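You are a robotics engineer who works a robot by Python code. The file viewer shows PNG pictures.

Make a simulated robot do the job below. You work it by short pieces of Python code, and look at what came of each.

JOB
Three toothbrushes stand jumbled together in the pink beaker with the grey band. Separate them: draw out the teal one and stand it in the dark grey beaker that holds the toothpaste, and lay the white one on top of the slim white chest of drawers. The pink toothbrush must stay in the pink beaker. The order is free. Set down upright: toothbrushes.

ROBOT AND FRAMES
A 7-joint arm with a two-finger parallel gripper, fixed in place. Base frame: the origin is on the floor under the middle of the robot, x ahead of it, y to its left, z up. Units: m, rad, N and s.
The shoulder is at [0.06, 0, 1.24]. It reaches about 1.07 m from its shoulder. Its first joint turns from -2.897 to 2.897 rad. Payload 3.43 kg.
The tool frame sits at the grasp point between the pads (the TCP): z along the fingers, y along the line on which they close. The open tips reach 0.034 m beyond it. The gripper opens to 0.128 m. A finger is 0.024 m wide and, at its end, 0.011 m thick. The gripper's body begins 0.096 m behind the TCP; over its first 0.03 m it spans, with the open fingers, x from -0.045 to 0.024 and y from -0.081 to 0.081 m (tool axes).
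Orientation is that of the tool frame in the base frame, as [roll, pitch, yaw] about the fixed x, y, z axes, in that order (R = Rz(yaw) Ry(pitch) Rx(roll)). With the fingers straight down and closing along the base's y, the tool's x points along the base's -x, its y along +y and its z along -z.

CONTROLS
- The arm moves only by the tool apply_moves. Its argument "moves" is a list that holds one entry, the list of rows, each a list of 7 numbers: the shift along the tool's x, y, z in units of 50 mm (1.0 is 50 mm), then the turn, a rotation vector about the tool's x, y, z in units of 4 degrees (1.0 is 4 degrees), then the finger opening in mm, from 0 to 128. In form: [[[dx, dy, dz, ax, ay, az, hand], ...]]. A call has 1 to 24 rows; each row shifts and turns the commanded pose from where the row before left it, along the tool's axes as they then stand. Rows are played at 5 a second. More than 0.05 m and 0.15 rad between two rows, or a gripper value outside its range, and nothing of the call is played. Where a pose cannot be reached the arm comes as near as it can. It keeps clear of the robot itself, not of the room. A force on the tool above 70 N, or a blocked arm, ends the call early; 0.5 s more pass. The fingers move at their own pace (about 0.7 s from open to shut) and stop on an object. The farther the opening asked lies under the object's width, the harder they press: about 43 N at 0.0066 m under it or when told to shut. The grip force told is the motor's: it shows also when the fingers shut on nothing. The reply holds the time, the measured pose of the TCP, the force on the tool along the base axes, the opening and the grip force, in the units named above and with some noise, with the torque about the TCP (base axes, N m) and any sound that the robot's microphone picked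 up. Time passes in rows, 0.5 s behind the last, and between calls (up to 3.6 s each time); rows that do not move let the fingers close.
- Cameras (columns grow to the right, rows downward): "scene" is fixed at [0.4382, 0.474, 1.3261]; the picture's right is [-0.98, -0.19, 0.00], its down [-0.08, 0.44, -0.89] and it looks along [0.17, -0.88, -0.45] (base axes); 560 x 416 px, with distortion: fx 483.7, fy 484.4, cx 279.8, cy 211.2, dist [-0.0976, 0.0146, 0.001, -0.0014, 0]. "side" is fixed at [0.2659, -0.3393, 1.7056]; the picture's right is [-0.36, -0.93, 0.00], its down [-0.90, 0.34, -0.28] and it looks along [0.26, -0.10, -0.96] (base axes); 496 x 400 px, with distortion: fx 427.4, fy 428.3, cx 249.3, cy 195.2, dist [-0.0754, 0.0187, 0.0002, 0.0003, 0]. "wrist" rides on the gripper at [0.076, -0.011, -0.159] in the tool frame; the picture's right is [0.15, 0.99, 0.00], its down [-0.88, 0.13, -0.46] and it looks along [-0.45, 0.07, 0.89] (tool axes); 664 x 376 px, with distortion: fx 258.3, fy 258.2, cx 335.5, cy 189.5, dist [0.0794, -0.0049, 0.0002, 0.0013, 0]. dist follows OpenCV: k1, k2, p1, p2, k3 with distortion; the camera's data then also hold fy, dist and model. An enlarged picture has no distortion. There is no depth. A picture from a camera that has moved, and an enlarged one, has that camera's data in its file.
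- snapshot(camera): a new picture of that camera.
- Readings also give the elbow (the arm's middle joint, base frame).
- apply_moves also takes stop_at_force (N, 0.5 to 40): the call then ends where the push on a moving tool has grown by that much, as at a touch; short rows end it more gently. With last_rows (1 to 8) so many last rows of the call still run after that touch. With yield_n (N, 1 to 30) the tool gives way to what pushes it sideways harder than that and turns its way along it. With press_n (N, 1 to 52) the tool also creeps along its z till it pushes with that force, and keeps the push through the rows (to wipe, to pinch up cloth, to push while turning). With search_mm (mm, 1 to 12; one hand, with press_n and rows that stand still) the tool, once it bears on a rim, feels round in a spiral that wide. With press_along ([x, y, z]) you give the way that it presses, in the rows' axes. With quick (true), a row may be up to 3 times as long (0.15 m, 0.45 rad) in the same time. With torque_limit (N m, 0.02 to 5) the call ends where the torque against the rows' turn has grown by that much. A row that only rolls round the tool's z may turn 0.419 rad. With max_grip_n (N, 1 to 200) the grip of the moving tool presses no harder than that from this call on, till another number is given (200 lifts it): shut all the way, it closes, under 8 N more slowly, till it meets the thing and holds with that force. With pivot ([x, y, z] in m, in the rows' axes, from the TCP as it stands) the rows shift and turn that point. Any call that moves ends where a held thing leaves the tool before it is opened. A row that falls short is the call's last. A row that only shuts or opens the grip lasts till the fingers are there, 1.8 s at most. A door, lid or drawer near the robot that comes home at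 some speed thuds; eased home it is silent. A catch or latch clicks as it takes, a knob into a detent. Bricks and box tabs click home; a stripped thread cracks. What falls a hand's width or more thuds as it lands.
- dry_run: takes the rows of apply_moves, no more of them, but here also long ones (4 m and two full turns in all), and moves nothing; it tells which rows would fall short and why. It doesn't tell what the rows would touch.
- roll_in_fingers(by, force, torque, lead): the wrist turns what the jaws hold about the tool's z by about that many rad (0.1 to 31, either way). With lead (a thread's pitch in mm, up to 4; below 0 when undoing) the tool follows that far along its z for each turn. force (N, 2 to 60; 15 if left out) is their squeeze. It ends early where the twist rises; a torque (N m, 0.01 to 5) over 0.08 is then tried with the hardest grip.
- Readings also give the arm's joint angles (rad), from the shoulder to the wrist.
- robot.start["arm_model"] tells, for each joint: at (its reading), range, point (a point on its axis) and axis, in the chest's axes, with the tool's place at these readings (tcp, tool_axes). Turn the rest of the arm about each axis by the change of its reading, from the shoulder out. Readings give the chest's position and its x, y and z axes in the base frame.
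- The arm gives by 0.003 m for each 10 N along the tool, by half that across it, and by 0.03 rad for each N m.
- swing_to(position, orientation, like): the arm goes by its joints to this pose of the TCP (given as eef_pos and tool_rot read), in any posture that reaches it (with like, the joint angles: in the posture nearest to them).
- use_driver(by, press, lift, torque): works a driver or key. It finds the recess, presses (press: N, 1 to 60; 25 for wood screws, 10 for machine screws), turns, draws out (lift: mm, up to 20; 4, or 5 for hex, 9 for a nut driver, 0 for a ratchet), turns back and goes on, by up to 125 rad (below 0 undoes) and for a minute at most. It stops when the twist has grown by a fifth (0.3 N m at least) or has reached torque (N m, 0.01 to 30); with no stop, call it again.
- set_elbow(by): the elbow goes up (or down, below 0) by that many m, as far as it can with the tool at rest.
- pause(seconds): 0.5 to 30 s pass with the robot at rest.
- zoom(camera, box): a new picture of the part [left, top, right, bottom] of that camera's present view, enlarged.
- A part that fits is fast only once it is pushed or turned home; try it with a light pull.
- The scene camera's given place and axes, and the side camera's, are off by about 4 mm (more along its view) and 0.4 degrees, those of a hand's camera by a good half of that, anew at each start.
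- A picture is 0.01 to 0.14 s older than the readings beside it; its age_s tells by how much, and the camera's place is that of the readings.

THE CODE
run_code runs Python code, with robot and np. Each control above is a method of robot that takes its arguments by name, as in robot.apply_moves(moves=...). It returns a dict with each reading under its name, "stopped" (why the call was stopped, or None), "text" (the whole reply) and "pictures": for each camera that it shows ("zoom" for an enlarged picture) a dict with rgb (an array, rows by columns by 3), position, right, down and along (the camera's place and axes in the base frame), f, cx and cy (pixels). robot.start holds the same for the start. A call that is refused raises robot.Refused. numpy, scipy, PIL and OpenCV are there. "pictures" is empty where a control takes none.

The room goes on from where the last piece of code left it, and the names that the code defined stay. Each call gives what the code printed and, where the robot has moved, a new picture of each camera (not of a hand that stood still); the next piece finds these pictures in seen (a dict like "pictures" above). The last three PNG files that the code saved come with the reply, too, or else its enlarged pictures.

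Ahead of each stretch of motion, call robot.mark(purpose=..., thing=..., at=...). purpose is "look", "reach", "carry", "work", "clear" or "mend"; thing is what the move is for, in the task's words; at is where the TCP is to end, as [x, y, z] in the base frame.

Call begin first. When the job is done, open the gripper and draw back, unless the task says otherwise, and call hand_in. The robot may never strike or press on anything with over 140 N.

Request:
begin()

```text
The code runs in /workdir/runs/start0.
clock: 0.0
eef_pos: [0.7709, 0.04, 0.9957]
tool_rot: [-3.141, 0.0, 3.139]
contact_force: [-1.0, -1.4, -0.3]
moment: [-0.01, 0.01, -0.01]
gripper_width: 0.1281
grip_force: 0.2
joint angles: [0.529, 1.552, -1.524, 1.257, 1.538, -1.609, 0.726]
elbow: [0.4564, -0.1872, 1.2335]
chest position: [0.0594, 0.0019, 1.2402]
chest axes: [[1.0, -0.0002, 0.0], [0.0002, 1.0, 0.0], [0.0, 0.0, 1.0]]
at 0 s; pictures: scene, wrist, side
```

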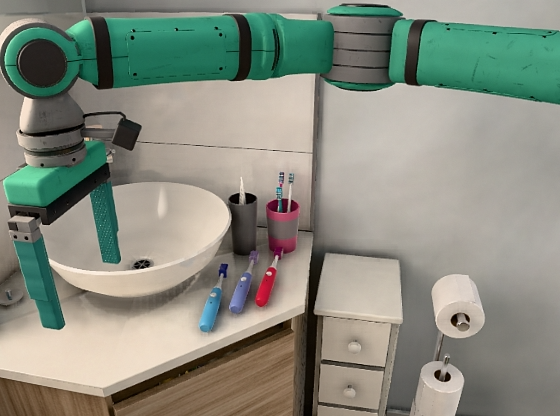

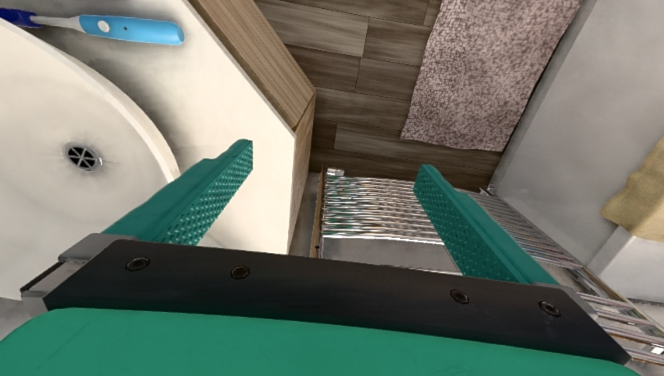

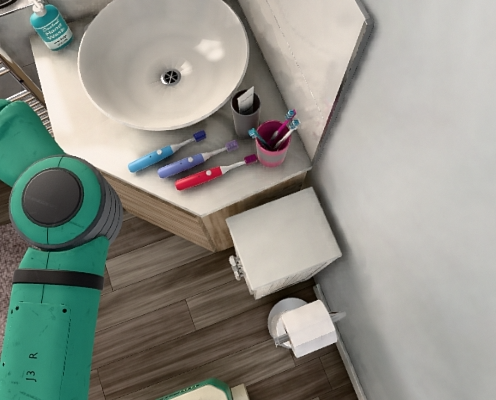

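```python
print(robot.start.keys())
print(robot.start['arm_model'])
z1=robot.zoom(camera='scene',box=[220,160,320,260])
z2=robot.zoom(camera='side',box=[220,80,320,180])
for z in (z1,z2):
    p=z['pictures']['zoom']; print(z['text']); print({k:(v if k!='rgb' else v.shape) for k,v in p.items()})
for k,p in robot.start['pictures'].items(): print(k,{k:(v if k!='rgb' else v.shape) for k,v in p.items()})
```

```text
dict_keys(['stopped', 'text', 'clock', 'eef_pos', 'tool_rot', 'contact_force', 'moment', 'gripper_width', 'grip_force', 'joint angles', 'elbow', 'chest position', 'chest axes', 'pictures', 'arm_model'])
{'at': [0.52971, 1.55177, -1.52437, 1.25611, 1.53833, -1.60937, 0.72623], 'range': [[-2.86234, 2.86234], [-1.46608, 2.16421], [-2.56563, 2.56563], [0.03491, 2.56563], [-2.86234, 2.86234], [-2.00713, 2.00713], [-3.00197, 3.00197]], 'point': [[0.0, 0.0, 0.1002], [0.0, 0.0, 0.0002], [0.1125, -0.0658, -0.0023], [0.3955, -0.1845, -0.0062], [0.5147, -0.1331, -0.0028], [0.7106, 0.0407, 0.0072], [0.7106, 0.0406, -0.0628]], 'axis': [[0.0, 0.0, -1.0], [-0.5052, -0.863, 0.0], [0.8628, -0.5051, -0.019], [-0.007, -0.0496, 0.9987], [0.7477, 0.663, 0.0382], [0.6634, -0.7482, 0.0], [-0.0003, -0.0002, -1.0]], 'slides': [False, False, False, False, False, False, False], 'tcp': [0.7106, 0.0406, -0.2438], 'tool_axes': [[-1.0, 0.0008, 0.0003], [0.0008, 1.0, -0.0002], [-0.0003, -0.0002, -1.0]]}
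4.13 times; it has an f, cx and cy of its own
{'position': array([0.4382, 0.474 , 1.3261]), 'right': array([-0.9823, -0.1875,  0.    ]), 'down': array([-0.0846,  0.4431, -0.8925]), 'along': array([ 0.1674, -0.8766, -0.4511]), 'f': 1999.5, 'cx': 320.5, 'cy': 211.7, 'age_s': 0.128, 'rgb': (414, 560, 3)}
3.92 times; it has an f, cx and cy of its own
{'position': array([ 0.2659, -0.3393,  1.7056]), 'right': array([-0.3558, -0.9346,  0.    ]), 'down': array([-0.8967,  0.3414, -0.2817]), 'along': array([ 0.2632, -0.1002, -0.9595]), 'f': 1673.7, 'cx': 166.2, 'cy': 453.5, 'age_s': 0.118, 'rgb': (394, 496, 3)}
scene {'position': array([0.4382, 0.474 , 1.3261]), 'right': array([-0.9823, -0.1875,  0.    ]), 'down': array([-0.0846,  0.4431, -0.8925]), 'along': array([ 0.1674, -0.8766, -0.4511]), 'f': 483.7, 'cx': 279.8, 'cy': 211.2, 'fy': 484.4, 'dist': array([-0.0976,  0.0146,  0.001 , -0.0014,  0.    ]), 'model': 'radial', 'age_s': 0.128, 'rgb': (416, 560, 3)}
wrist {'position': array([0.6937, 0.0283, 1.1555]), 'right': array([-0.1452,  0.9894,  0.0023]), 'down': array([0.8807, 0.1282, 0.4561]), 'along': array([ 0.451 ,  0.0683, -0.8899]), 'f': 258.3, 'cx': 335.5, 'cy': 189.5, 'fy': 258.2, 'dist': array([ 0.0794, -0.0049,  0.0002,  0.0013,  0.    ]), 'model': 'radial', 'age_s': 0.128, 'rgb': (376, 664, 3)}
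side {'position': array([ 0.2659, -0.3393,  1.7056]), 'right': array([-0.3558, -0.9346,  0.    ]), 'down': array([-0.8967,  0.3414, -0.2817]), 'along': array([ 0.2632, -0.1002, -0.9595]), 'f': 427.4, 'cx': 249.3, 'cy': 195.2, 'fy': 428.3, 'dist': array([-0.0754,  0.0187,  0.0002,  0.0003,  0.    ]), 'model': 'radial', 'age_s': 0.118, 'rgb': (400, 496, 3)}
at 0 s; pictures: 002_zoom.png, 003_zoom.png
```

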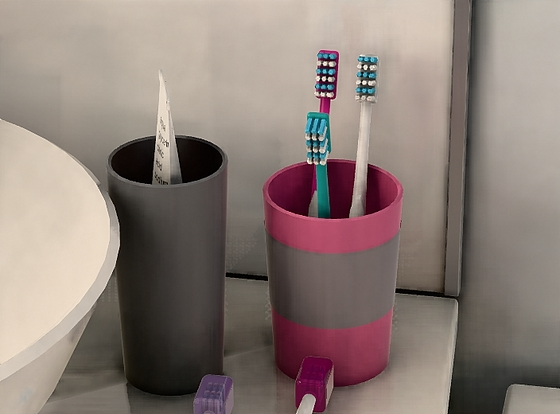

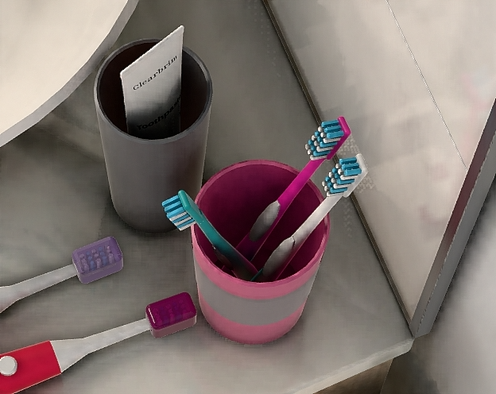

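```python
import cv2
from PIL import Image
from scipy.spatial.transform import Rotation as Rot
def ray(p,u,v):
    if 'dist' in p and p['dist'] is not None:
        K=np.array([[p['f'],0,p['cx']],[0,p.get('fy',p['f']),p['cy']],[0,0,1.]])
        x,y=cv2.undistortPoints(np.array([[[u,v]]],float),K,np.array(p['dist']))[0,0]
    else:
        x,y=(u-p['cx'])/p['f'],(v-p['cy'])/p['f']
    d=np.array(p['right'])*x+np.array(p['down'])*y+np.array(p['along'])
    return np.array(p['position']),d/np.linalg.norm(d)
def proj(p,X):
    X=np.atleast_2d(X)-p['position']
    c=np.stack([X@p['right'],X@p['down'],X@p['along']],1)
    if 'dist' in p:
        K=np.array([[p['f'],0,p['cx']],[0,p.get('fy',p['f']),p['cy']],[0,0,1.]])
        return cv2.projectPoints(c,np.zeros(3),np.zeros(3),K,np.array(p['dist']))[0][:,0]
    return c[:,:2]/c[:,2:]*p['f']+[p['cx'],p['cy']]
def tri(*obs):
    A=np.zeros((3,3));b=np.zeros(3);rs=[]
    for p,u,v in obs:
        o,d=ray(p,u,v);M=np.eye(3)-np.outer(d,d);A+=M;b+=M@o;rs.append((o,M))
    X=np.linalg.solve(A,b)
    return X.round(4),[round(float(np.linalg.norm(M@(X-o))),4) for o,M in rs]
def onz(p,u,v,z):
    o,d=ray(p,u,v);return (o+d*(z-o[2])/d[2]).round(4)
def save(p,name,s=2,grid=True):
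    im=cv2.resize(np.ascontiguousarray(p['rgb']),None,fx=s,fy=s,interpolation=cv2.INTER_CUBIC)
    if grid:
        h,w=p['rgb'].shape[:2]
        for x in range(0,w,50):
            cv2.line(im,(int((x+.5)*s),0),(int((x+.5)*s),8),(255,255,0),1);cv2.putText(im,str(x),(int(x*s)+2,20),0,0.4,(255,255,0),1)
        for y in range(0,h,50):
            cv2.line(im,(0,int((y+.5)*s)),(8,int((y+.5)*s)),(255,255,0),1);cv2.putText(im,str(y),(10,int(y*s)+4),0,0.4,(255,255,0),1)
    Image.fromarray(im).save(name)
def zoom(cam,box): return robot.zoom(camera=cam,box=box)['pictures']['zoom']
A=zoom('scene',[250,165,320,235]);B=zoom('side',[240,100,310,170])
save(A,'a.png');save(B,'b.png')
Z1=z1['pictures']['zoom'];Z2=z2['pictures']['zoom']
```

```text
at 0 s; pictures: a.png, b.png
```

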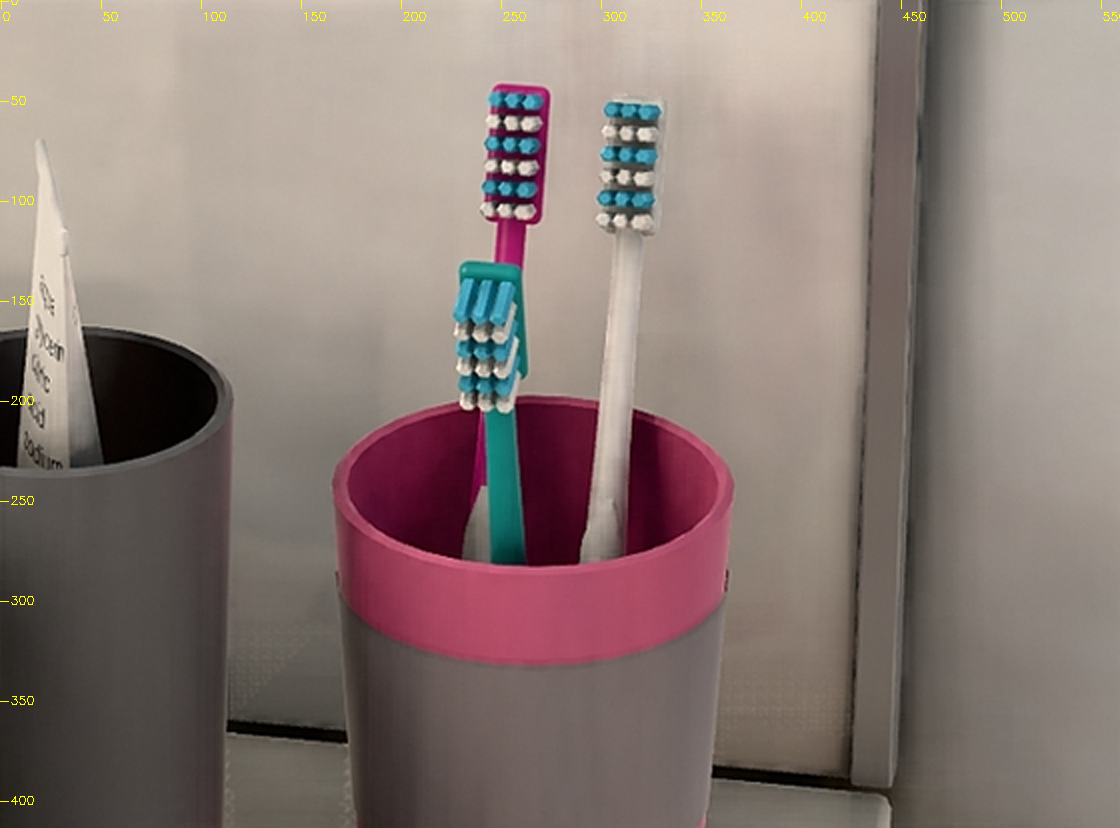

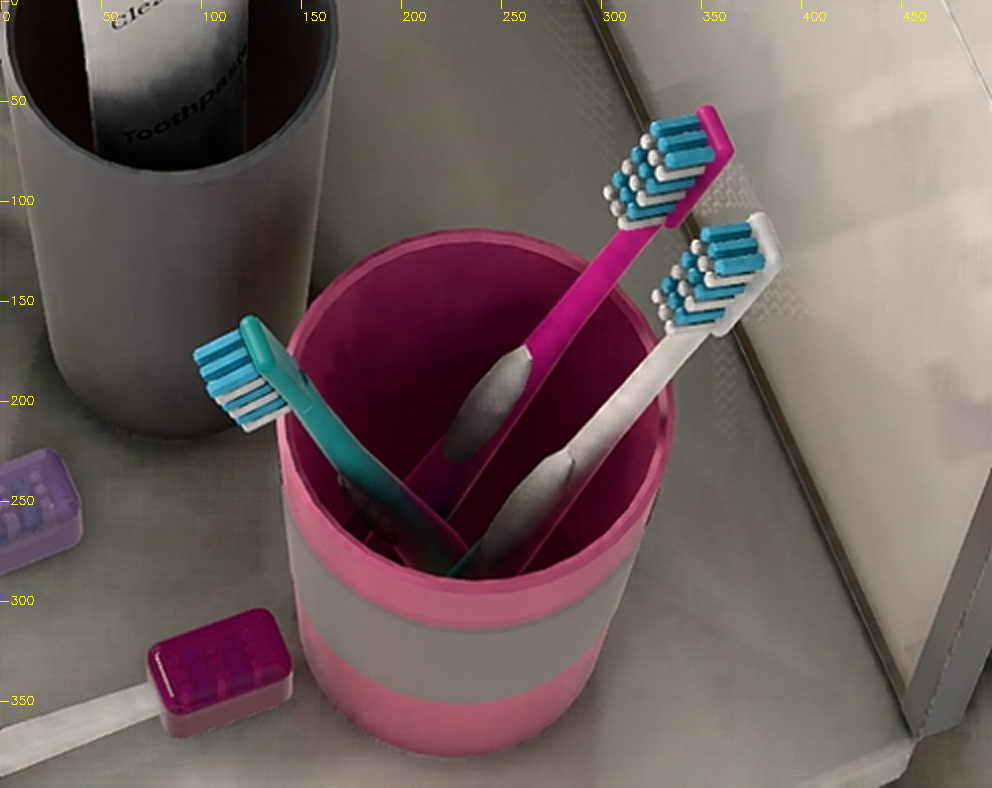

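```python
h=lambda p,u,v:(p,u/2-.25,v/2-.25)
print('teal top',tri(h(A,490,268),h(B,256,342)))
print('pink top',tri(h(A,521,86),h(B,718,128)))
print('white top',tri(h(A,637,97),h(B,768,237)))
print('teal tuft top mid',tri(h(A,481,315),h(B,205,372)))
print('pink tuft top mid',tri(h(A,513,101),h(B,662,144)))
print('white tuft top mid',tri(h(A,628,111),h(B,713,249)))
print('pink tuft bot mid',tri(h(A,506,211),h(B,616,208)))
print('white tuft bot mid',tri(h(A,621,220),h(B,664,312)))
print('white neck top',tri(h(A,628,236),h(B,690,332)))
print('white grip top',tri(h(A,607,499),h(B,567,454)))
print('pink grip top',tri(h(A,487,486),h(B,524,349)))
from scipy.optimize import least_squares
def fitcircle(obs,x0):
    def res(x):
        r=[]
        for p,u,v in obs:
            t=np.linspace(0,2*np.pi,1441)
            P=proj(p,np.stack([x[0]+x[3]*np.cos(t),x[1]+x[3]*np.sin(t),x[2]+0*t],1))
            r.append(np.min(np.linalg.norm(P-[u,v],axis=1)))
        return r
    def res2(x):
        r=[]
        for p,u,v in obs:
            o,d=ray(p,u,v);X=o+d*(x[2]-o[2])/d[2];r.append(np.hypot(X[0]-x[0],X[1]-x[1])-x[3])
        return r
    s=least_squares(res2,x0);return s.x.round(4),np.round(s.fun,4)
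print('pink rim',fitcircle([h(A,333,485),h(A,733,485),h(A,540,395),h(A,530,574),h(A,400,418),h(A,670,420),h(B,475,229),h(B,277,410),h(B,675,410),h(B,480,594),h(B,330,286),h(B,340,542)],[.6,-.5,.93,.04]))
print('grey rim',fitcircle([(Z1,107,164),(Z1,228,161),(Z1,168,135),(Z1,166,188),(Z2,94,88),(Z2,213,90),(Z2,150,39),(Z2,156,143)],[.7,-.5,.93,.035]))
C=zoom('scene',[290,220,430,360]);D=zoom('side',[210,170,360,320])
save(C,'c.png');save(D,'d.png')
```

```text
teal top (array([ 0.6205, -0.4834,  0.8906]), [0.0024, 0.0024])
pink top (array([ 0.6327, -0.5817,  0.8866]), [0.0027, 0.0027])
white top (array([ 0.6088, -0.582 ,  0.8859]), [0.0028, 0.0028])
teal tuft top mid (array([ 0.6203, -0.4732,  0.8856]), [0.0023, 0.0023])
pink tuft top mid (array([ 0.6324, -0.57  ,  0.8882]), [0.0024, 0.0024])
white tuft top mid (array([ 0.6092, -0.5709,  0.8875]), [0.0024, 0.0024])
pink tuft bot mid (array([ 0.6323, -0.5624,  0.8674]), [0.0025, 0.0025])
white tuft bot mid (array([ 0.6089, -0.5628,  0.8672]), [0.0026, 0.0026])
white neck top (array([ 0.607 , -0.5676,  0.8612]), [0.0039, 0.0039])
white grip top (array([ 0.6087, -0.547 ,  0.8127]), [0.0023, 0.0023])
pink grip top (array([ 0.6333, -0.5475,  0.813 ]), [0.0025, 0.0025])
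pink rim (array([ 0.6202, -0.5309,  0.8241,  0.0399]), array([ 0.0029, -0.003 ,  0.0011,  0.0001,  0.0025, -0.0014, -0.003 ,
       -0.0009,  0.0008,  0.0025, -0.0028,  0.0012]))
grey rim (array([ 0.7077, -0.4987,  0.8492,  0.0338]), array([ 0.0027, -0.0031,  0.0014,  0.0002, -0.0009,  0.0012, -0.0035,
        0.002 ]))
at 0 s; pictures: c.png, d.png
```

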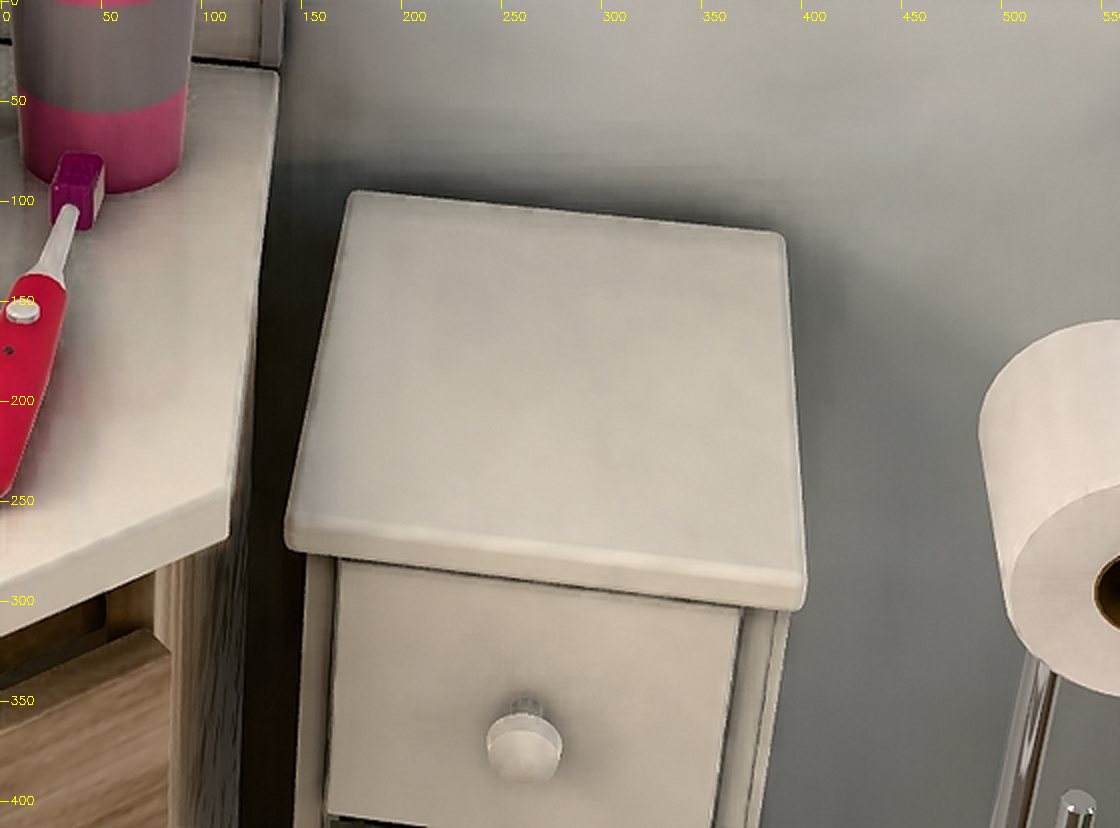

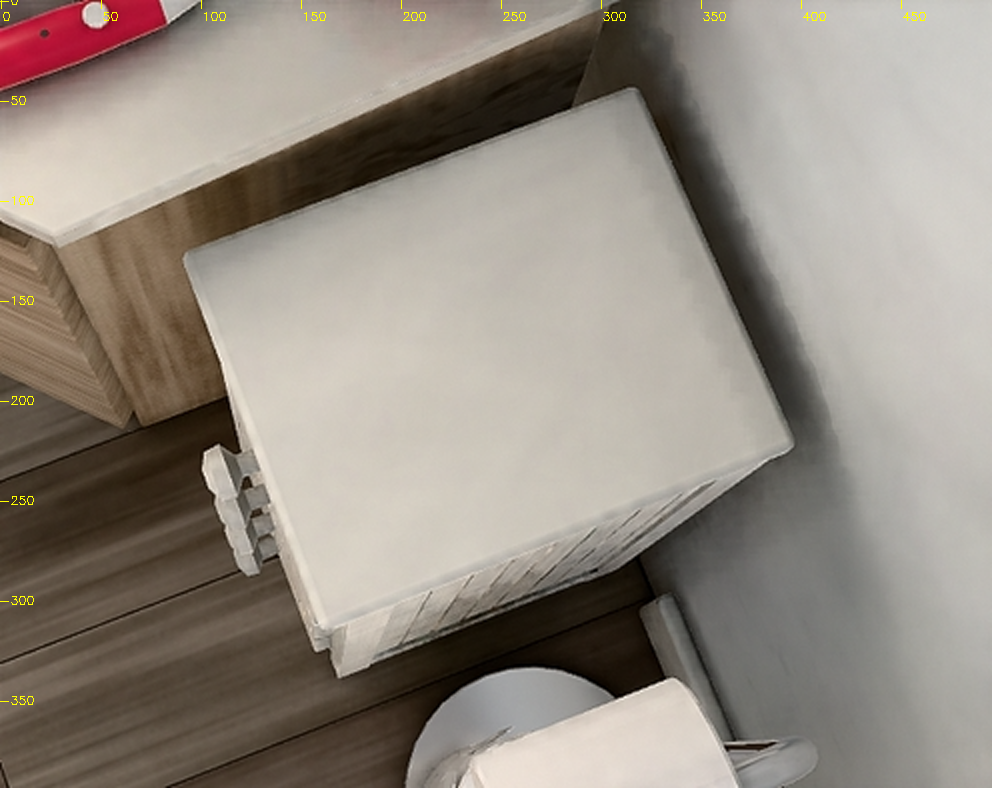

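```python
print('chest far +x',tri(h(C,351,192),h(D,636,88)))
print('chest far -x',tri(h(C,784,234),h(D,794,443)))
print('chest near -x',tri(h(C,804,576),h(D,324,628)))
print('chest near +x',tri(h(C,287,518),h(D,184,255)))
print('counter near corner',tri(h(C,228,486),h(D,58,236)))
print('counter far corner',tri((Z1,457,299),(Z2,412,340)))
E=zoom('scene',[210,165,280,235]);F=zoom('side',[215,75,285,145])
save(E,'e.png');save(F,'f.png')
G=zoom('side',[200,0,400,200]);save(G,'g.png')
```

```text
chest far +x (array([ 0.5204, -0.6087,  0.6569]), [0.0032, 0.0032])
chest far -x (array([ 0.3311, -0.6086,  0.6581]), [0.0018, 0.0018])
chest near -x (array([ 0.3307, -0.3715,  0.6595]), [0.0023, 0.0023])
chest near +x (array([ 0.5199, -0.3713,  0.6576]), [0.0029, 0.0029])
counter near corner (array([ 0.5361, -0.3186,  0.7102]), [0.0027, 0.0027])
counter far corner (array([ 0.5563, -0.6152,  0.7116]), [0.003, 0.003])
at 0 s; pictures: e.png, f.png, g.png
```

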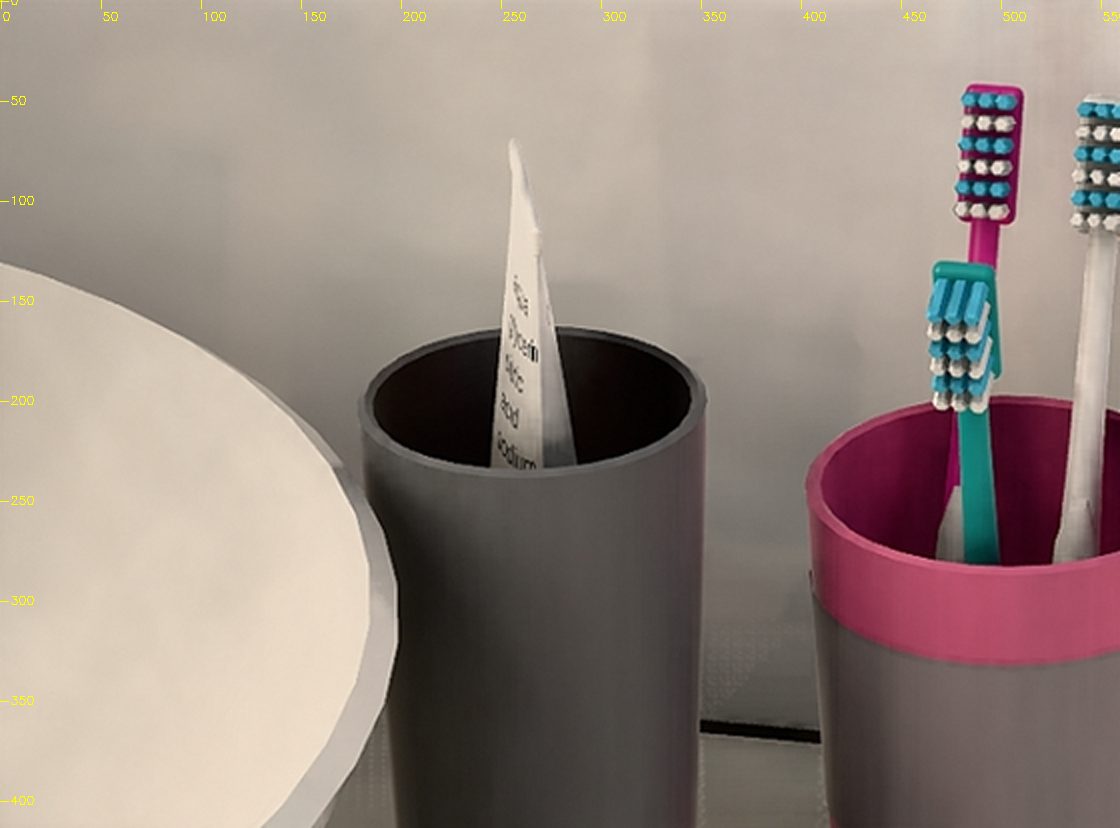

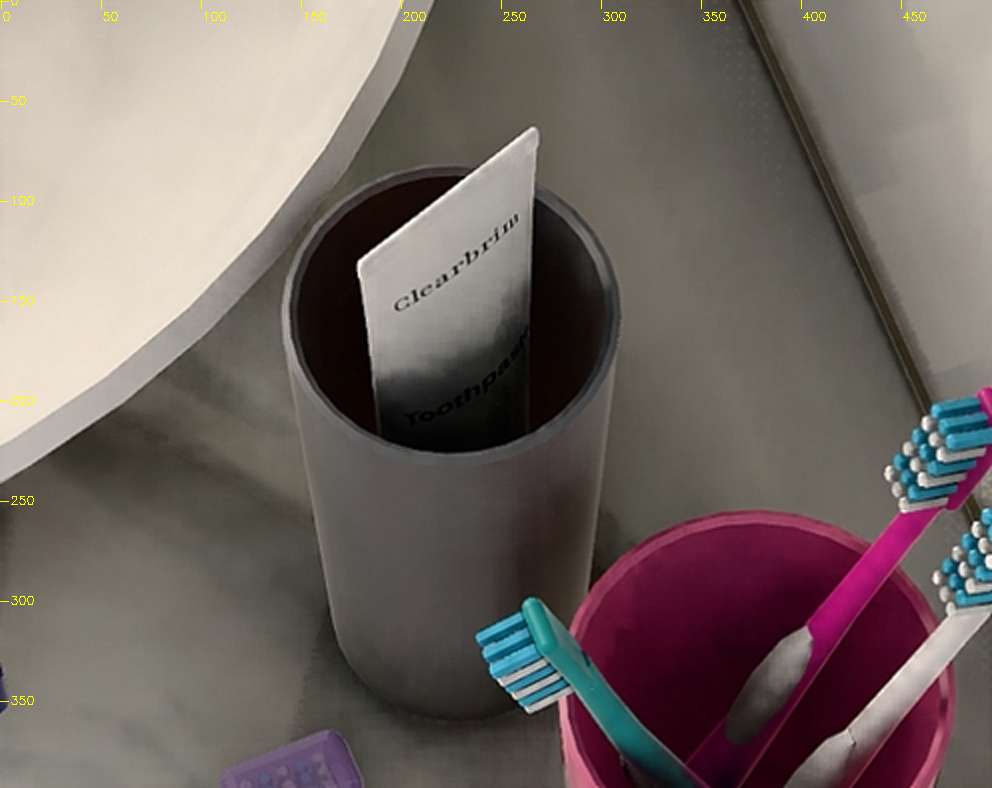

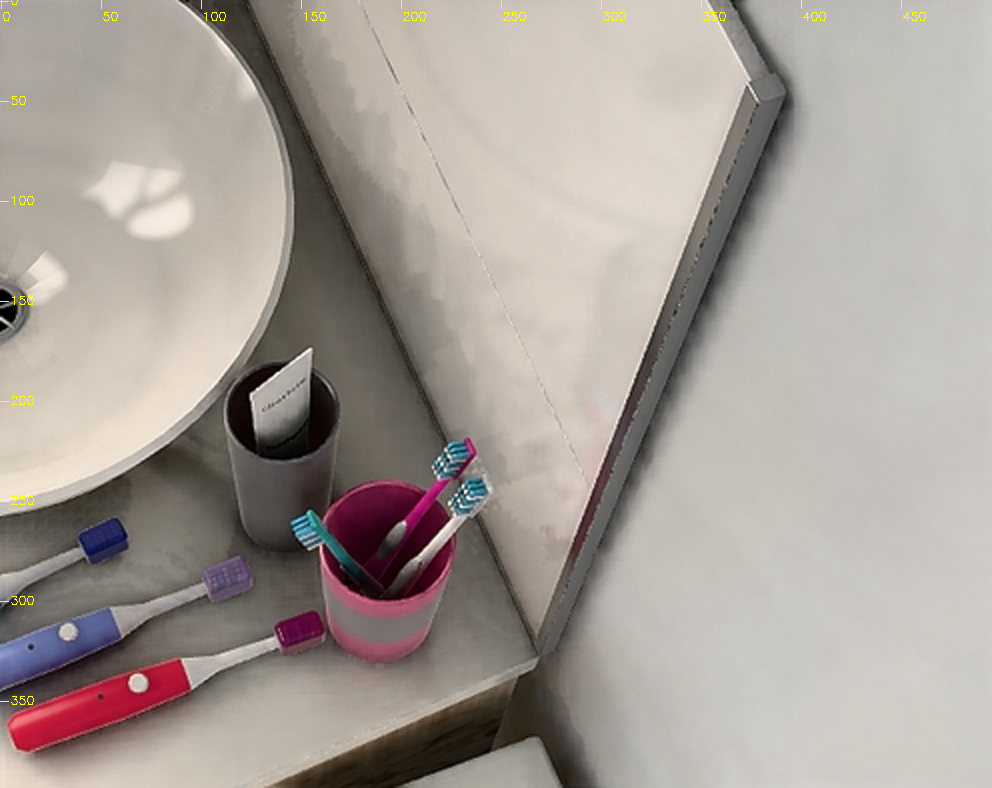

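```python
H=zoom('scene',[100,0,400,300]);save(H,'h.png')
save(robot.start['pictures']['scene'],'s.png');save(robot.start['pictures']['side'],'s2.png')
```

```text
at 0 s; pictures: h.png, s.png, s2.png
```

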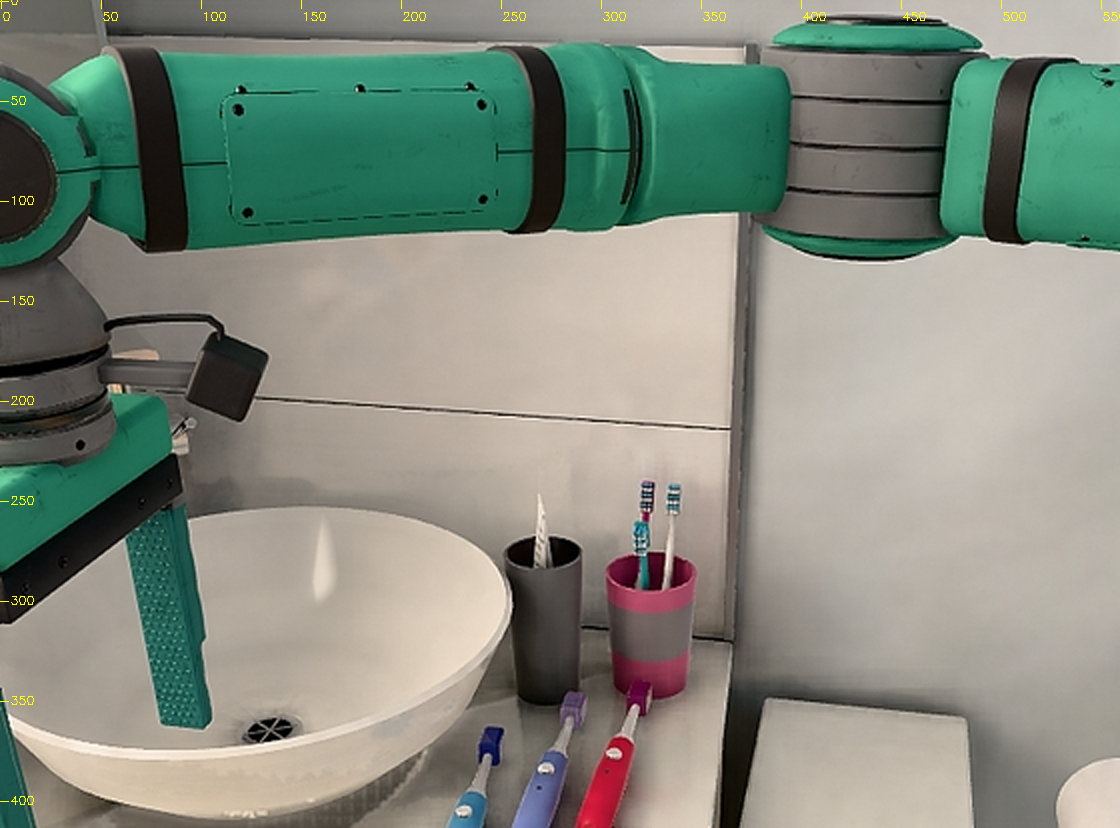

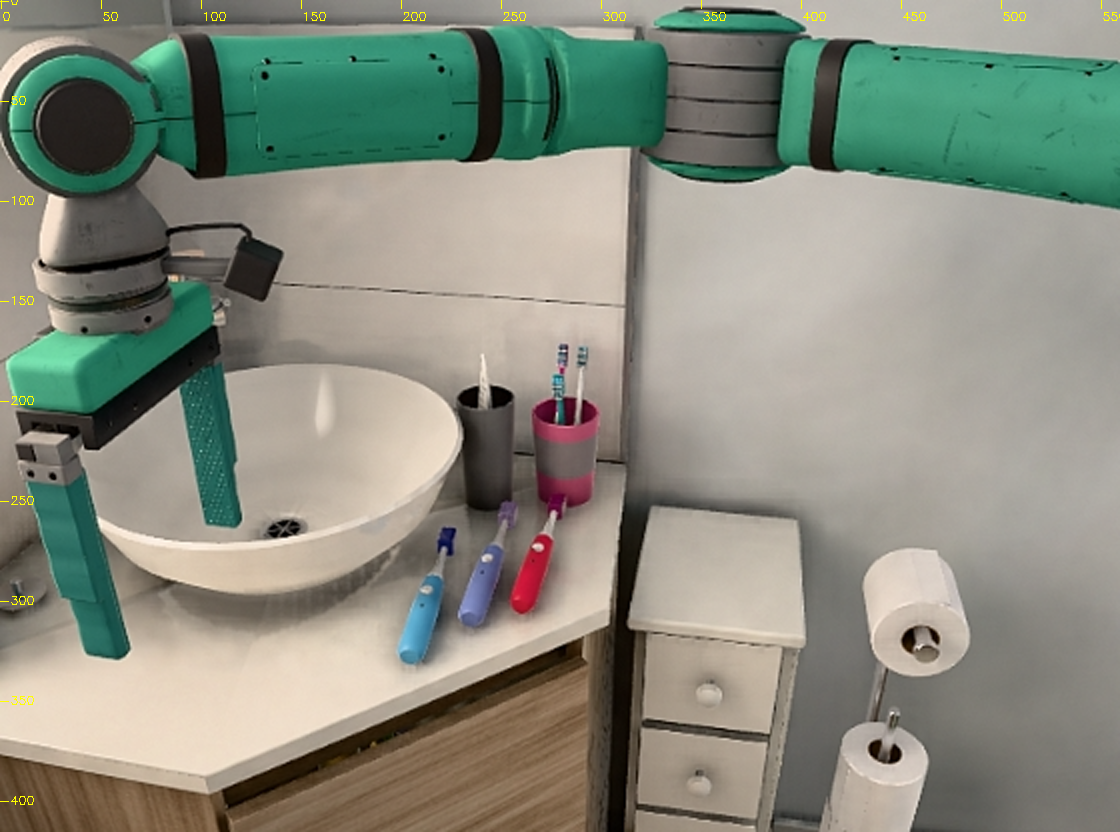

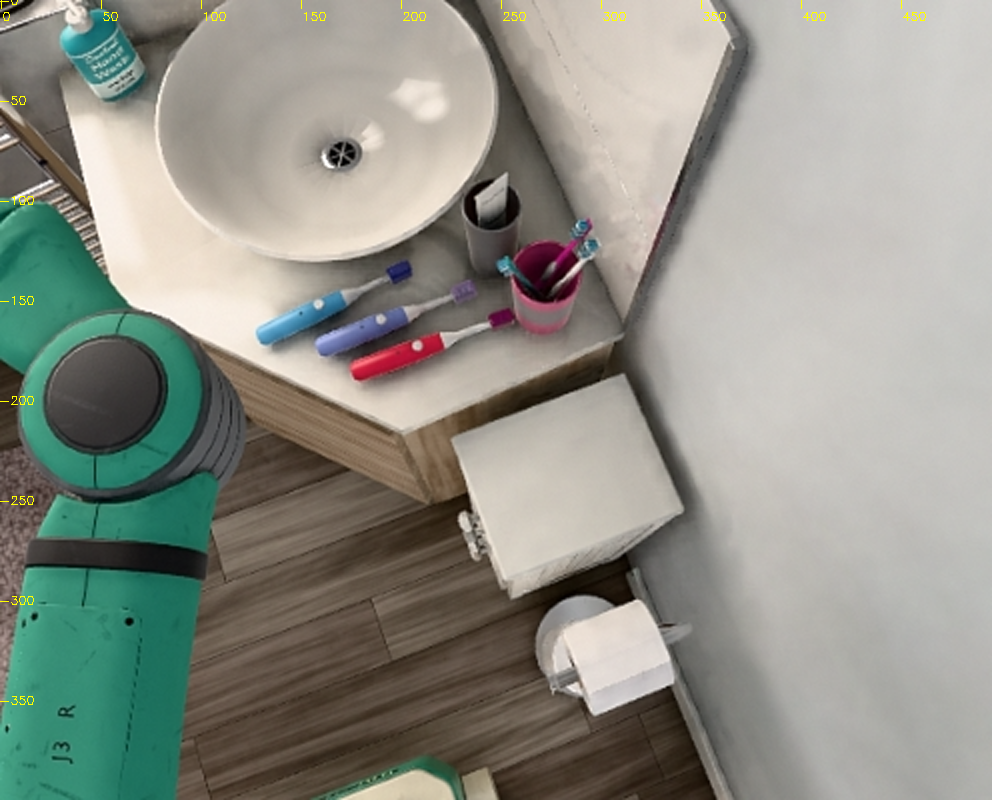

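```python
print('crimp far',tri(h(E,514,139),h(F,535,128)))
print('crimp near',tri(h(E,539,232),h(F,359,265)))
S0=robot.start['pictures']['scene'];S1=robot.start['pictures']['side'];W0=robot.start['pictures']['wrist']
print('basin',fitcircle([h(S1,156,120),h(S1,497,100),h(S1,320,259),h(S1,200,212),h(S1,450,205),h(S0,463,440),h(S0,310,364),h(S0,240,550),h(S0,400,515)],[.86,-.35,.85,.18]))
print('tile top corner',tri(h(H,746,44),h(G,750,82)))
print('tile seam end',tri(h(H,730,429),h(G,587,485)))
for u,v in [(537,652),(400,326),(250,5)]: print('wall foot',onz(*h(G,u,v),0.712))
I=zoom('scene',[0,100,160,340]);save(I,'i.png')
J=zoom('wrist',[130,110,290,270]);save(J,'j.png')
K_=zoom('wrist',[390,140,550,300]);save(K_,'k.png')
```

```text
crimp far (array([ 0.7163, -0.5193,  0.894 ]), [0.0027, 0.0027])
crimp near (array([ 0.7006, -0.4775,  0.8937]), [0.0024, 0.0024])
basin (array([ 0.9119, -0.3667,  0.8412,  0.2063]), array([-0.0015, -0.0045,  0.0013, -0.0052, -0.0012, -0.003 ,  0.0049,
        0.0004,  0.0087]))
tile top corner (array([ 0.5629, -0.6133,  1.2456]), [0.0019, 0.0019])
tile seam end (array([ 0.5683, -0.616 ,  0.9294]), [0.0005, 0.0005])
wall foot [ 0.5572 -0.6162  0.712 ]
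wall foot [ 0.8083 -0.6222  0.712 ]
wall foot [ 1.0924 -0.6187  0.712 ]
at 0 s; pictures: i.png, j.png, k.png
```

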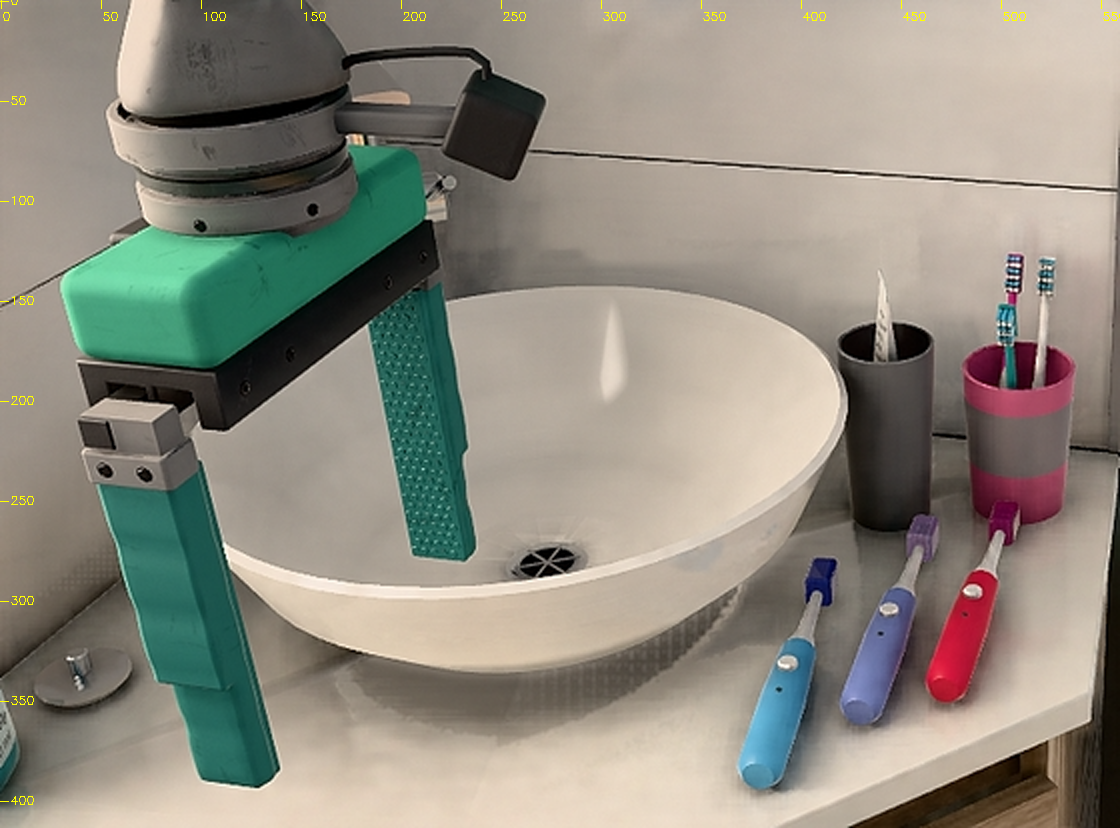

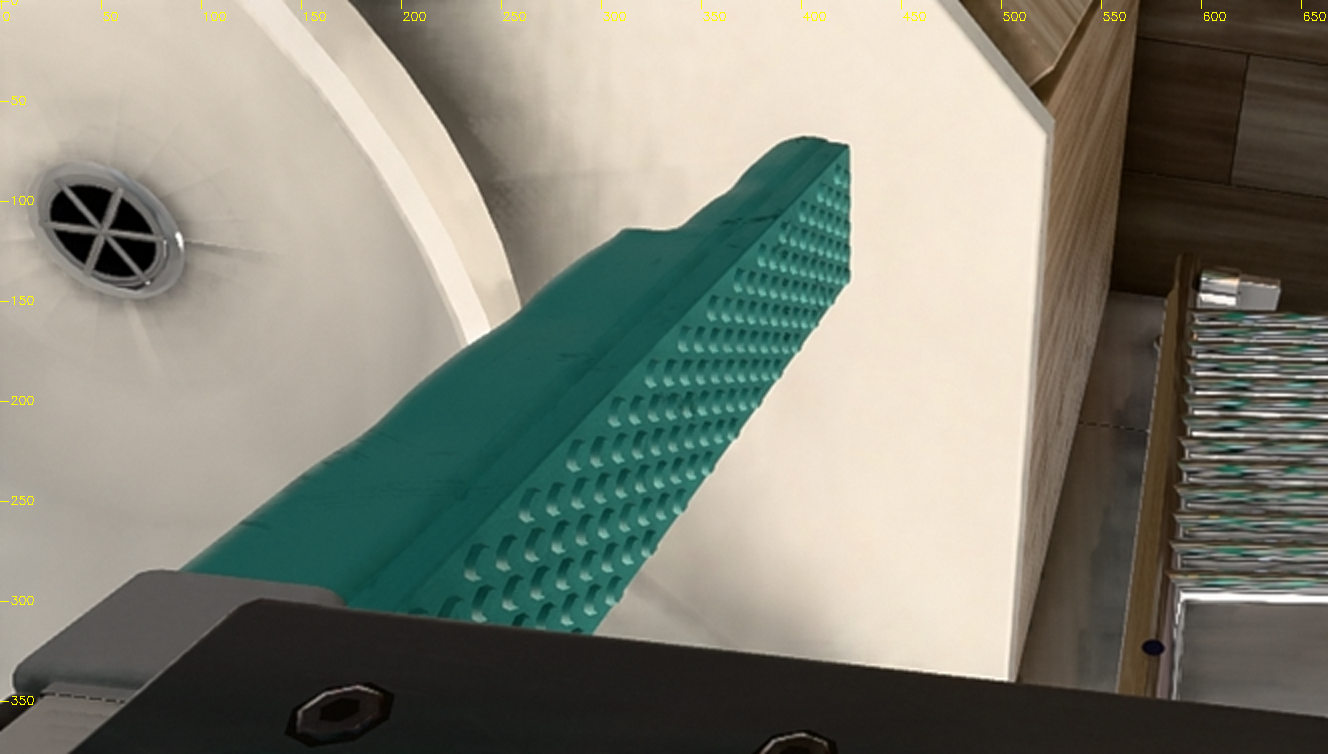

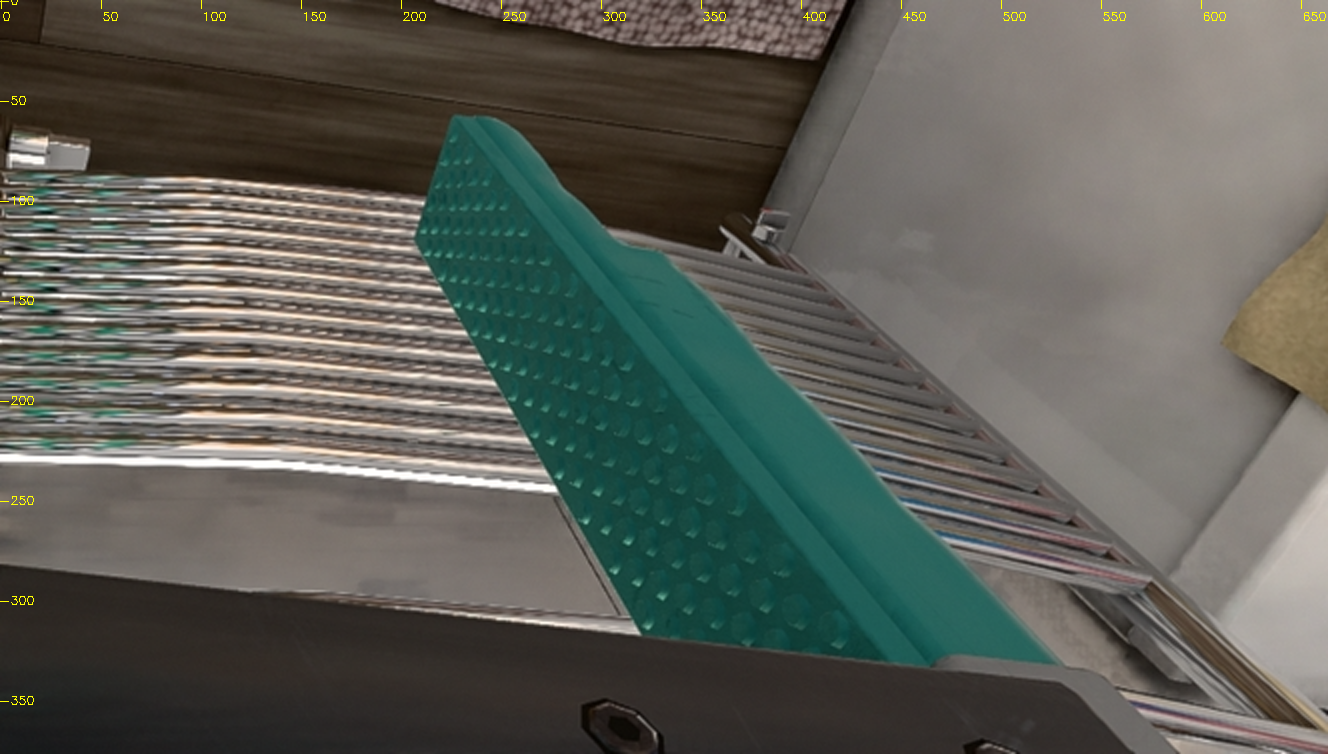

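```python
def pose(r): return np.array(r['eef_pos']),Rot.from_euler('xyz',r['tool_rot']).as_matrix()
last=robot.start
p0,R0=pose(last)
tips=np.array([[sx*.012,sy*.064,.034] for sy in(-1,1) for sx in (1,-1)])
Wt=p0+tips@R0.T
print('I',(proj(I,Wt)*2+.5).round(0).tolist())
print('J',(proj(J,Wt[:2])*2+.5).round(0).tolist(),'obs (849,146),(850,281)',J['f'])
print('K',(proj(K_,Wt[2:])*2+.5).round(0).tolist(),'obs (455,116),(414,238)')
am=robot.start['arm_model'];q0=np.array(am['at']);CH=np.array(robot.start['chest position']);rng=np.array(am['range'])
def fk(q):
    R=np.eye(3);t=np.zeros(3);pts=[]
    for i in range(7):
        a=np.array(am['axis'][i]);p=np.array(am['point'][i])
        pts.append(R@p+t+CH)
        Ri=Rot.from_rotvec(a/np.linalg.norm(a)*(q[i]-q0[i])).as_matrix()
        t=R@(p-Ri@p)+t;R=R@Ri
    return R@np.array(am['tcp'])+t+CH,R@np.array(am['tool_axes']).T,np.array(pts)
def ik(p,R,q):
    q=q.copy()
    for it in range(30):
        pp,RR,_=fk(q);e=np.r_[p-pp,Rot.from_matrix(R@RR.T).as_rotvec()]
        if np.linalg.norm(e)<1e-4:break
        Jm=np.zeros((6,7))
        for i in range(7):
            d=q.copy();d[i]+=1e-5;p2,R2,_=fk(d);Jm[:,i]=np.r_[p2-pp,Rot.from_matrix(R2@RR.T).as_rotvec()]/1e-5
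        q=np.clip(q+Jm.T@np.linalg.solve(Jm@Jm.T+1e-4*np.eye(6),e),rng[:,0],rng[:,1])
    return q,np.linalg.norm(e)
def frame(z,x):
    z=np.array(z,float);z/=np.linalg.norm(z);x=np.array(x,float);x-=z*(x@z);x/=np.linalg.norm(x);return np.stack([x,np.cross(z,x),z],1)
def sim(way,q,p,R):
    for name,p1,R1 in way:
        rv=Rot.from_matrix(R1@R.T).as_rotvec()
        for s in np.linspace(0,1,16)[1:]:
            q,e=ik(p+(np.array(p1)-p)*s,Rot.from_rotvec(rv*s).as_matrix()@R,q)
        pts=fk(q)[2];print(name,q.round(2),round(e,4),'elbow',pts[3].round(3),'wrist',pts[5].round(3),'turn',round(np.degrees(np.linalg.norm(rv))))
        p,R=np.array(p1),R1
    return q
sd=lambda a:np.sin(np.radians(a));cd=lambda a:np.cos(np.radians(a))
for s in (1,-1):
    print('camera toward wall/up' if s==1 else 'camera away/down')
    way=[('teal',[.62,-.478,.903],frame([0,-sd(23),-cd(23)],[0,-s,0])),
     ('tealup',[.62,-.45,1.06],frame([0,0,-1],[0,-s,0])),
     ('grey',[.69,-.505,1.06],frame([0,0,-1],[-.94,-.35,0])),
     ('greyin',[.69,-.505,.92],frame([0,0,-1],[-.94,-.35,0])),
     ('prewhite',[.609,-.47,.92],frame([0,-cd(22),-sd(22)],[0,0,s])),
     ('white',[.609,-.54,.856],frame([0,-cd(22),-sd(22)],[0,0,s])),
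     ('whiteup',[.609,-.52,1.0],frame([0,-cd(22),-sd(22)],[0,0,s])),
     ('lay',[.45,-.52,.70],frame([0,0,-1],[s*.5,-s*.866,0]))]
    sim(way,q0,p0,R0)
```

```text
I [[465.0, 574.0], [411.0, 568.0], [281.0, 782.0], [217.0, 773.0]]
J [[859.0, 141.0], [858.0, 277.0]] obs (849,146),(850,281) 613.5
K [[436.0, 109.0], [397.0, 235.0]] obs (455,116),(414,238)
camera toward wall/up
teal [ 1.22  1.59 -1.86  1.37  1.24 -1.37 -1.33] 0.0 elbow [ 0.246 -0.392  1.236] wrist [ 0.62  -0.38   1.134] turn 92
tealup [ 1.24  1.69 -1.58  1.2   1.69 -1.6  -1.61] 0.0 elbow [ 0.237 -0.393  1.294] wrist [ 0.62  -0.45   1.311] turn 23
grey [ 0.93  1.68 -1.65  0.54  1.69 -1.63 -0.75] 0.0 elbow [ 0.35  -0.321  1.285] wrist [ 0.69  -0.505  1.311] turn 70
greyin [ 0.93  1.51 -1.69  0.54  1.65 -1.46 -0.75] 0.0 elbow [ 0.351 -0.321  1.211] wrist [ 0.69  -0.505  1.171] turn 0
prewhite [ 0.92  1.74 -2.38  1.56  0.84 -1.59 -0.68] 0.0 elbow [ 0.344 -0.326  1.282] wrist [ 0.609 -0.237  1.014] turn 94
white [ 0.93  1.61 -2.45  1.34  0.76 -1.44 -0.72] 0.0 elbow [ 0.339 -0.333  1.227] wrist [ 0.609 -0.307  0.95 ] turn 0
whiteup [ 0.99  1.87 -2.35  1.57  0.88 -1.52 -0.79] 0.0 elbow [ 0.314 -0.338  1.341] wrist [ 0.609 -0.287  1.094] turn 0
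lay [ 1.42  1.5  -2.25  1.25  1.73 -0.91 -2.29] 0.0 elbow [ 0.157 -0.42   1.183] wrist [ 0.45  -0.52   0.951] turn 74
camera away/down
teal [ 1.24  1.47 -1.7   1.37  1.1  -1.49  1.76] 0.0 elbow [ 0.237 -0.394  1.193] wrist [ 0.62  -0.38   1.134] turn 92
tealup [ 1.24  1.6  -1.43  1.2   1.54 -1.71  1.53] 0.0 elbow [ 0.24  -0.395  1.257] wrist [ 0.62  -0.45   1.311] turn 23
grey [ 0.93  1.64 -1.47  0.54  1.52 -1.68 -0.75] 0.0 elbow [ 0.351 -0.321  1.272] wrist [ 0.69  -0.505  1.311] turn 110
greyin [ 0.93  1.47 -1.52  0.54  1.47 -1.51 -0.75] 0.0 elbow [ 0.35  -0.321  1.198] wrist [ 0.69  -0.505  1.171] turn 0
prewhite [ 1.19  1.19 -1.7   1.56  0.08 -1.9   1.85] 0.0 elbow [ 0.246 -0.357  1.076] wrist [ 0.609 -0.237  1.014] turn 124
white [ 1.2   1.15 -1.74  1.34  0.05 -1.68  1.88] 0.0001 elbow [ 0.239 -0.351  1.058] wrist [ 0.609 -0.307  0.95 ] turn 0
whiteup [ 1.24  1.31 -1.62  1.57  0.16 -1.87  1.76] 0.0 elbow [ 0.234 -0.381  1.125] wrist [ 0.609 -0.287  1.094] turn 0
lay [ 1.58  1.06 -1.57  1.25  1.08 -1.42  0.76] 0.0 elbow [ 0.098 -0.377  1.028] wrist [ 0.45  -0.52   0.951] turn 74
at 0 s; pictures: none, as the robot has not moved
```

```python
from scipy.spatial.transform import Slerp
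from scipy.ndimage import gaussian_filter1d
def plan(way,start,g0,step=.04,astep=.12,blend=0.0,nmin=3):
    # way: list of (p,R,grip); smooth path, eased at both ends
    P=[start[0]]+[np.array(w[0],float) for w in way];Rs=[start[1]]+[w[1] for w in way];Gs=[g0]+[w[2] for w in way]
    c=[max(np.linalg.norm(P[i+1]-P[i])/step,Rot.from_matrix(Rs[i].T@Rs[i+1]).magnitude()/astep,1e-3) for i in range(len(way))]
    s=np.r_[0,np.cumsum(c)];L=s[-1]
    n=max(nmin,int(np.ceil(L+1.4)))
    v=np.ones(n)
    for i,f in enumerate([.45,.85]):
        if i<n/2: v[i]=f;v[-1-i]=f
    t=np.cumsum(v)/v.sum()*L;t[-1]=L
    fine=np.linspace(0,L,801);PP=np.stack([np.interp(fine,s,[p[k] for p in P]) for k in range(3)],1)
    if blend>0:
        ext=np.r_[2*PP[0]-PP[:0:-1],PP,2*PP[-1]-PP[-2::-1]]
        PP=gaussian_filter1d(ext,blend/L*800,axis=0)[800:1601]
    sl=Slerp(s,Rot.from_matrix(np.array(Rs)))
    return [(np.array([np.interp(x,fine,PP[:,k]) for k in range(3)]),sl(x).as_matrix(),float(np.interp(x,s,Gs))) for x in t]
def torows(poses,start):
    p,R=start;rows=[]
    for p1,R1,g in poses:
        rows.append([*map(float,R.T@(p1-p)/.05),*map(float,np.degrees(Rot.from_matrix(R.T@R1).as_rotvec())/4),float(g)]);p,R=p1,R1
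    return rows
cmd=(p0,R0);grip=128.;log=[]
def play(poses,**kw):
    global cmd,grip,last
    r=robot.apply_moves(moves=[torows(poses,cmd)],**kw);last=r;log.append(r)
    print(r['text'])
    p,R=pose(r)
    print('off aim',(p-poses[-1][0]).round(4),Rot.from_matrix(R@poses[-1][1].T).as_rotvec().round(4))
    cmd=(p,R) if r['stopped'] else poses[-1][:2];grip=poses[-1][2]
    return r
def dry(poses): print(len(poses),robot.dry_run(moves=[torows(poses,cmd)])['text'])
bt=np.array([0,sd(23),cd(23)]);Tt=np.array([.6205,-.4834,.886])
Rt=frame(-bt,[0,-1,0])
pre=Tt+.085*bt
ps=plan([(pre,Rt,40)],cmd,grip)
dry(ps)
robot.mark(purpose='reach',thing='teal toothbrush',at=pre.tolist())
r=play(ps)
```

```text
15 every row is in reach
clock: 3.5
eef_pos: [0.6195, -0.4502, 0.964]
tool_rot: [-3.138, -0.401, -1.566]
contact_force: [-1.2, 0.7, 0.4]
moment: [-0.03, -0.01, 0.0]
gripper_width: 0.0398
grip_force: 0.1
joint angles: [1.234, 1.655, -1.784, 1.475, 1.283, -1.468, -1.293]
elbow: [0.2411, -0.3967, 1.2685]
joints allow a turn about the tool's z of: [4.712, -1.745]
chest position: [0.0593, 0.0018, 1.2402]
chest axes: [[1.0, -0.0002, 0.0001], [0.0002, 1.0, 0.0001], [-0.0001, -0.0001, 1.0]]
off aim [-0.001  -0.     -0.0002] [ 0.0004 -0.0033  0.0062]
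at 4 s; pictures: scene, wrist, side
```

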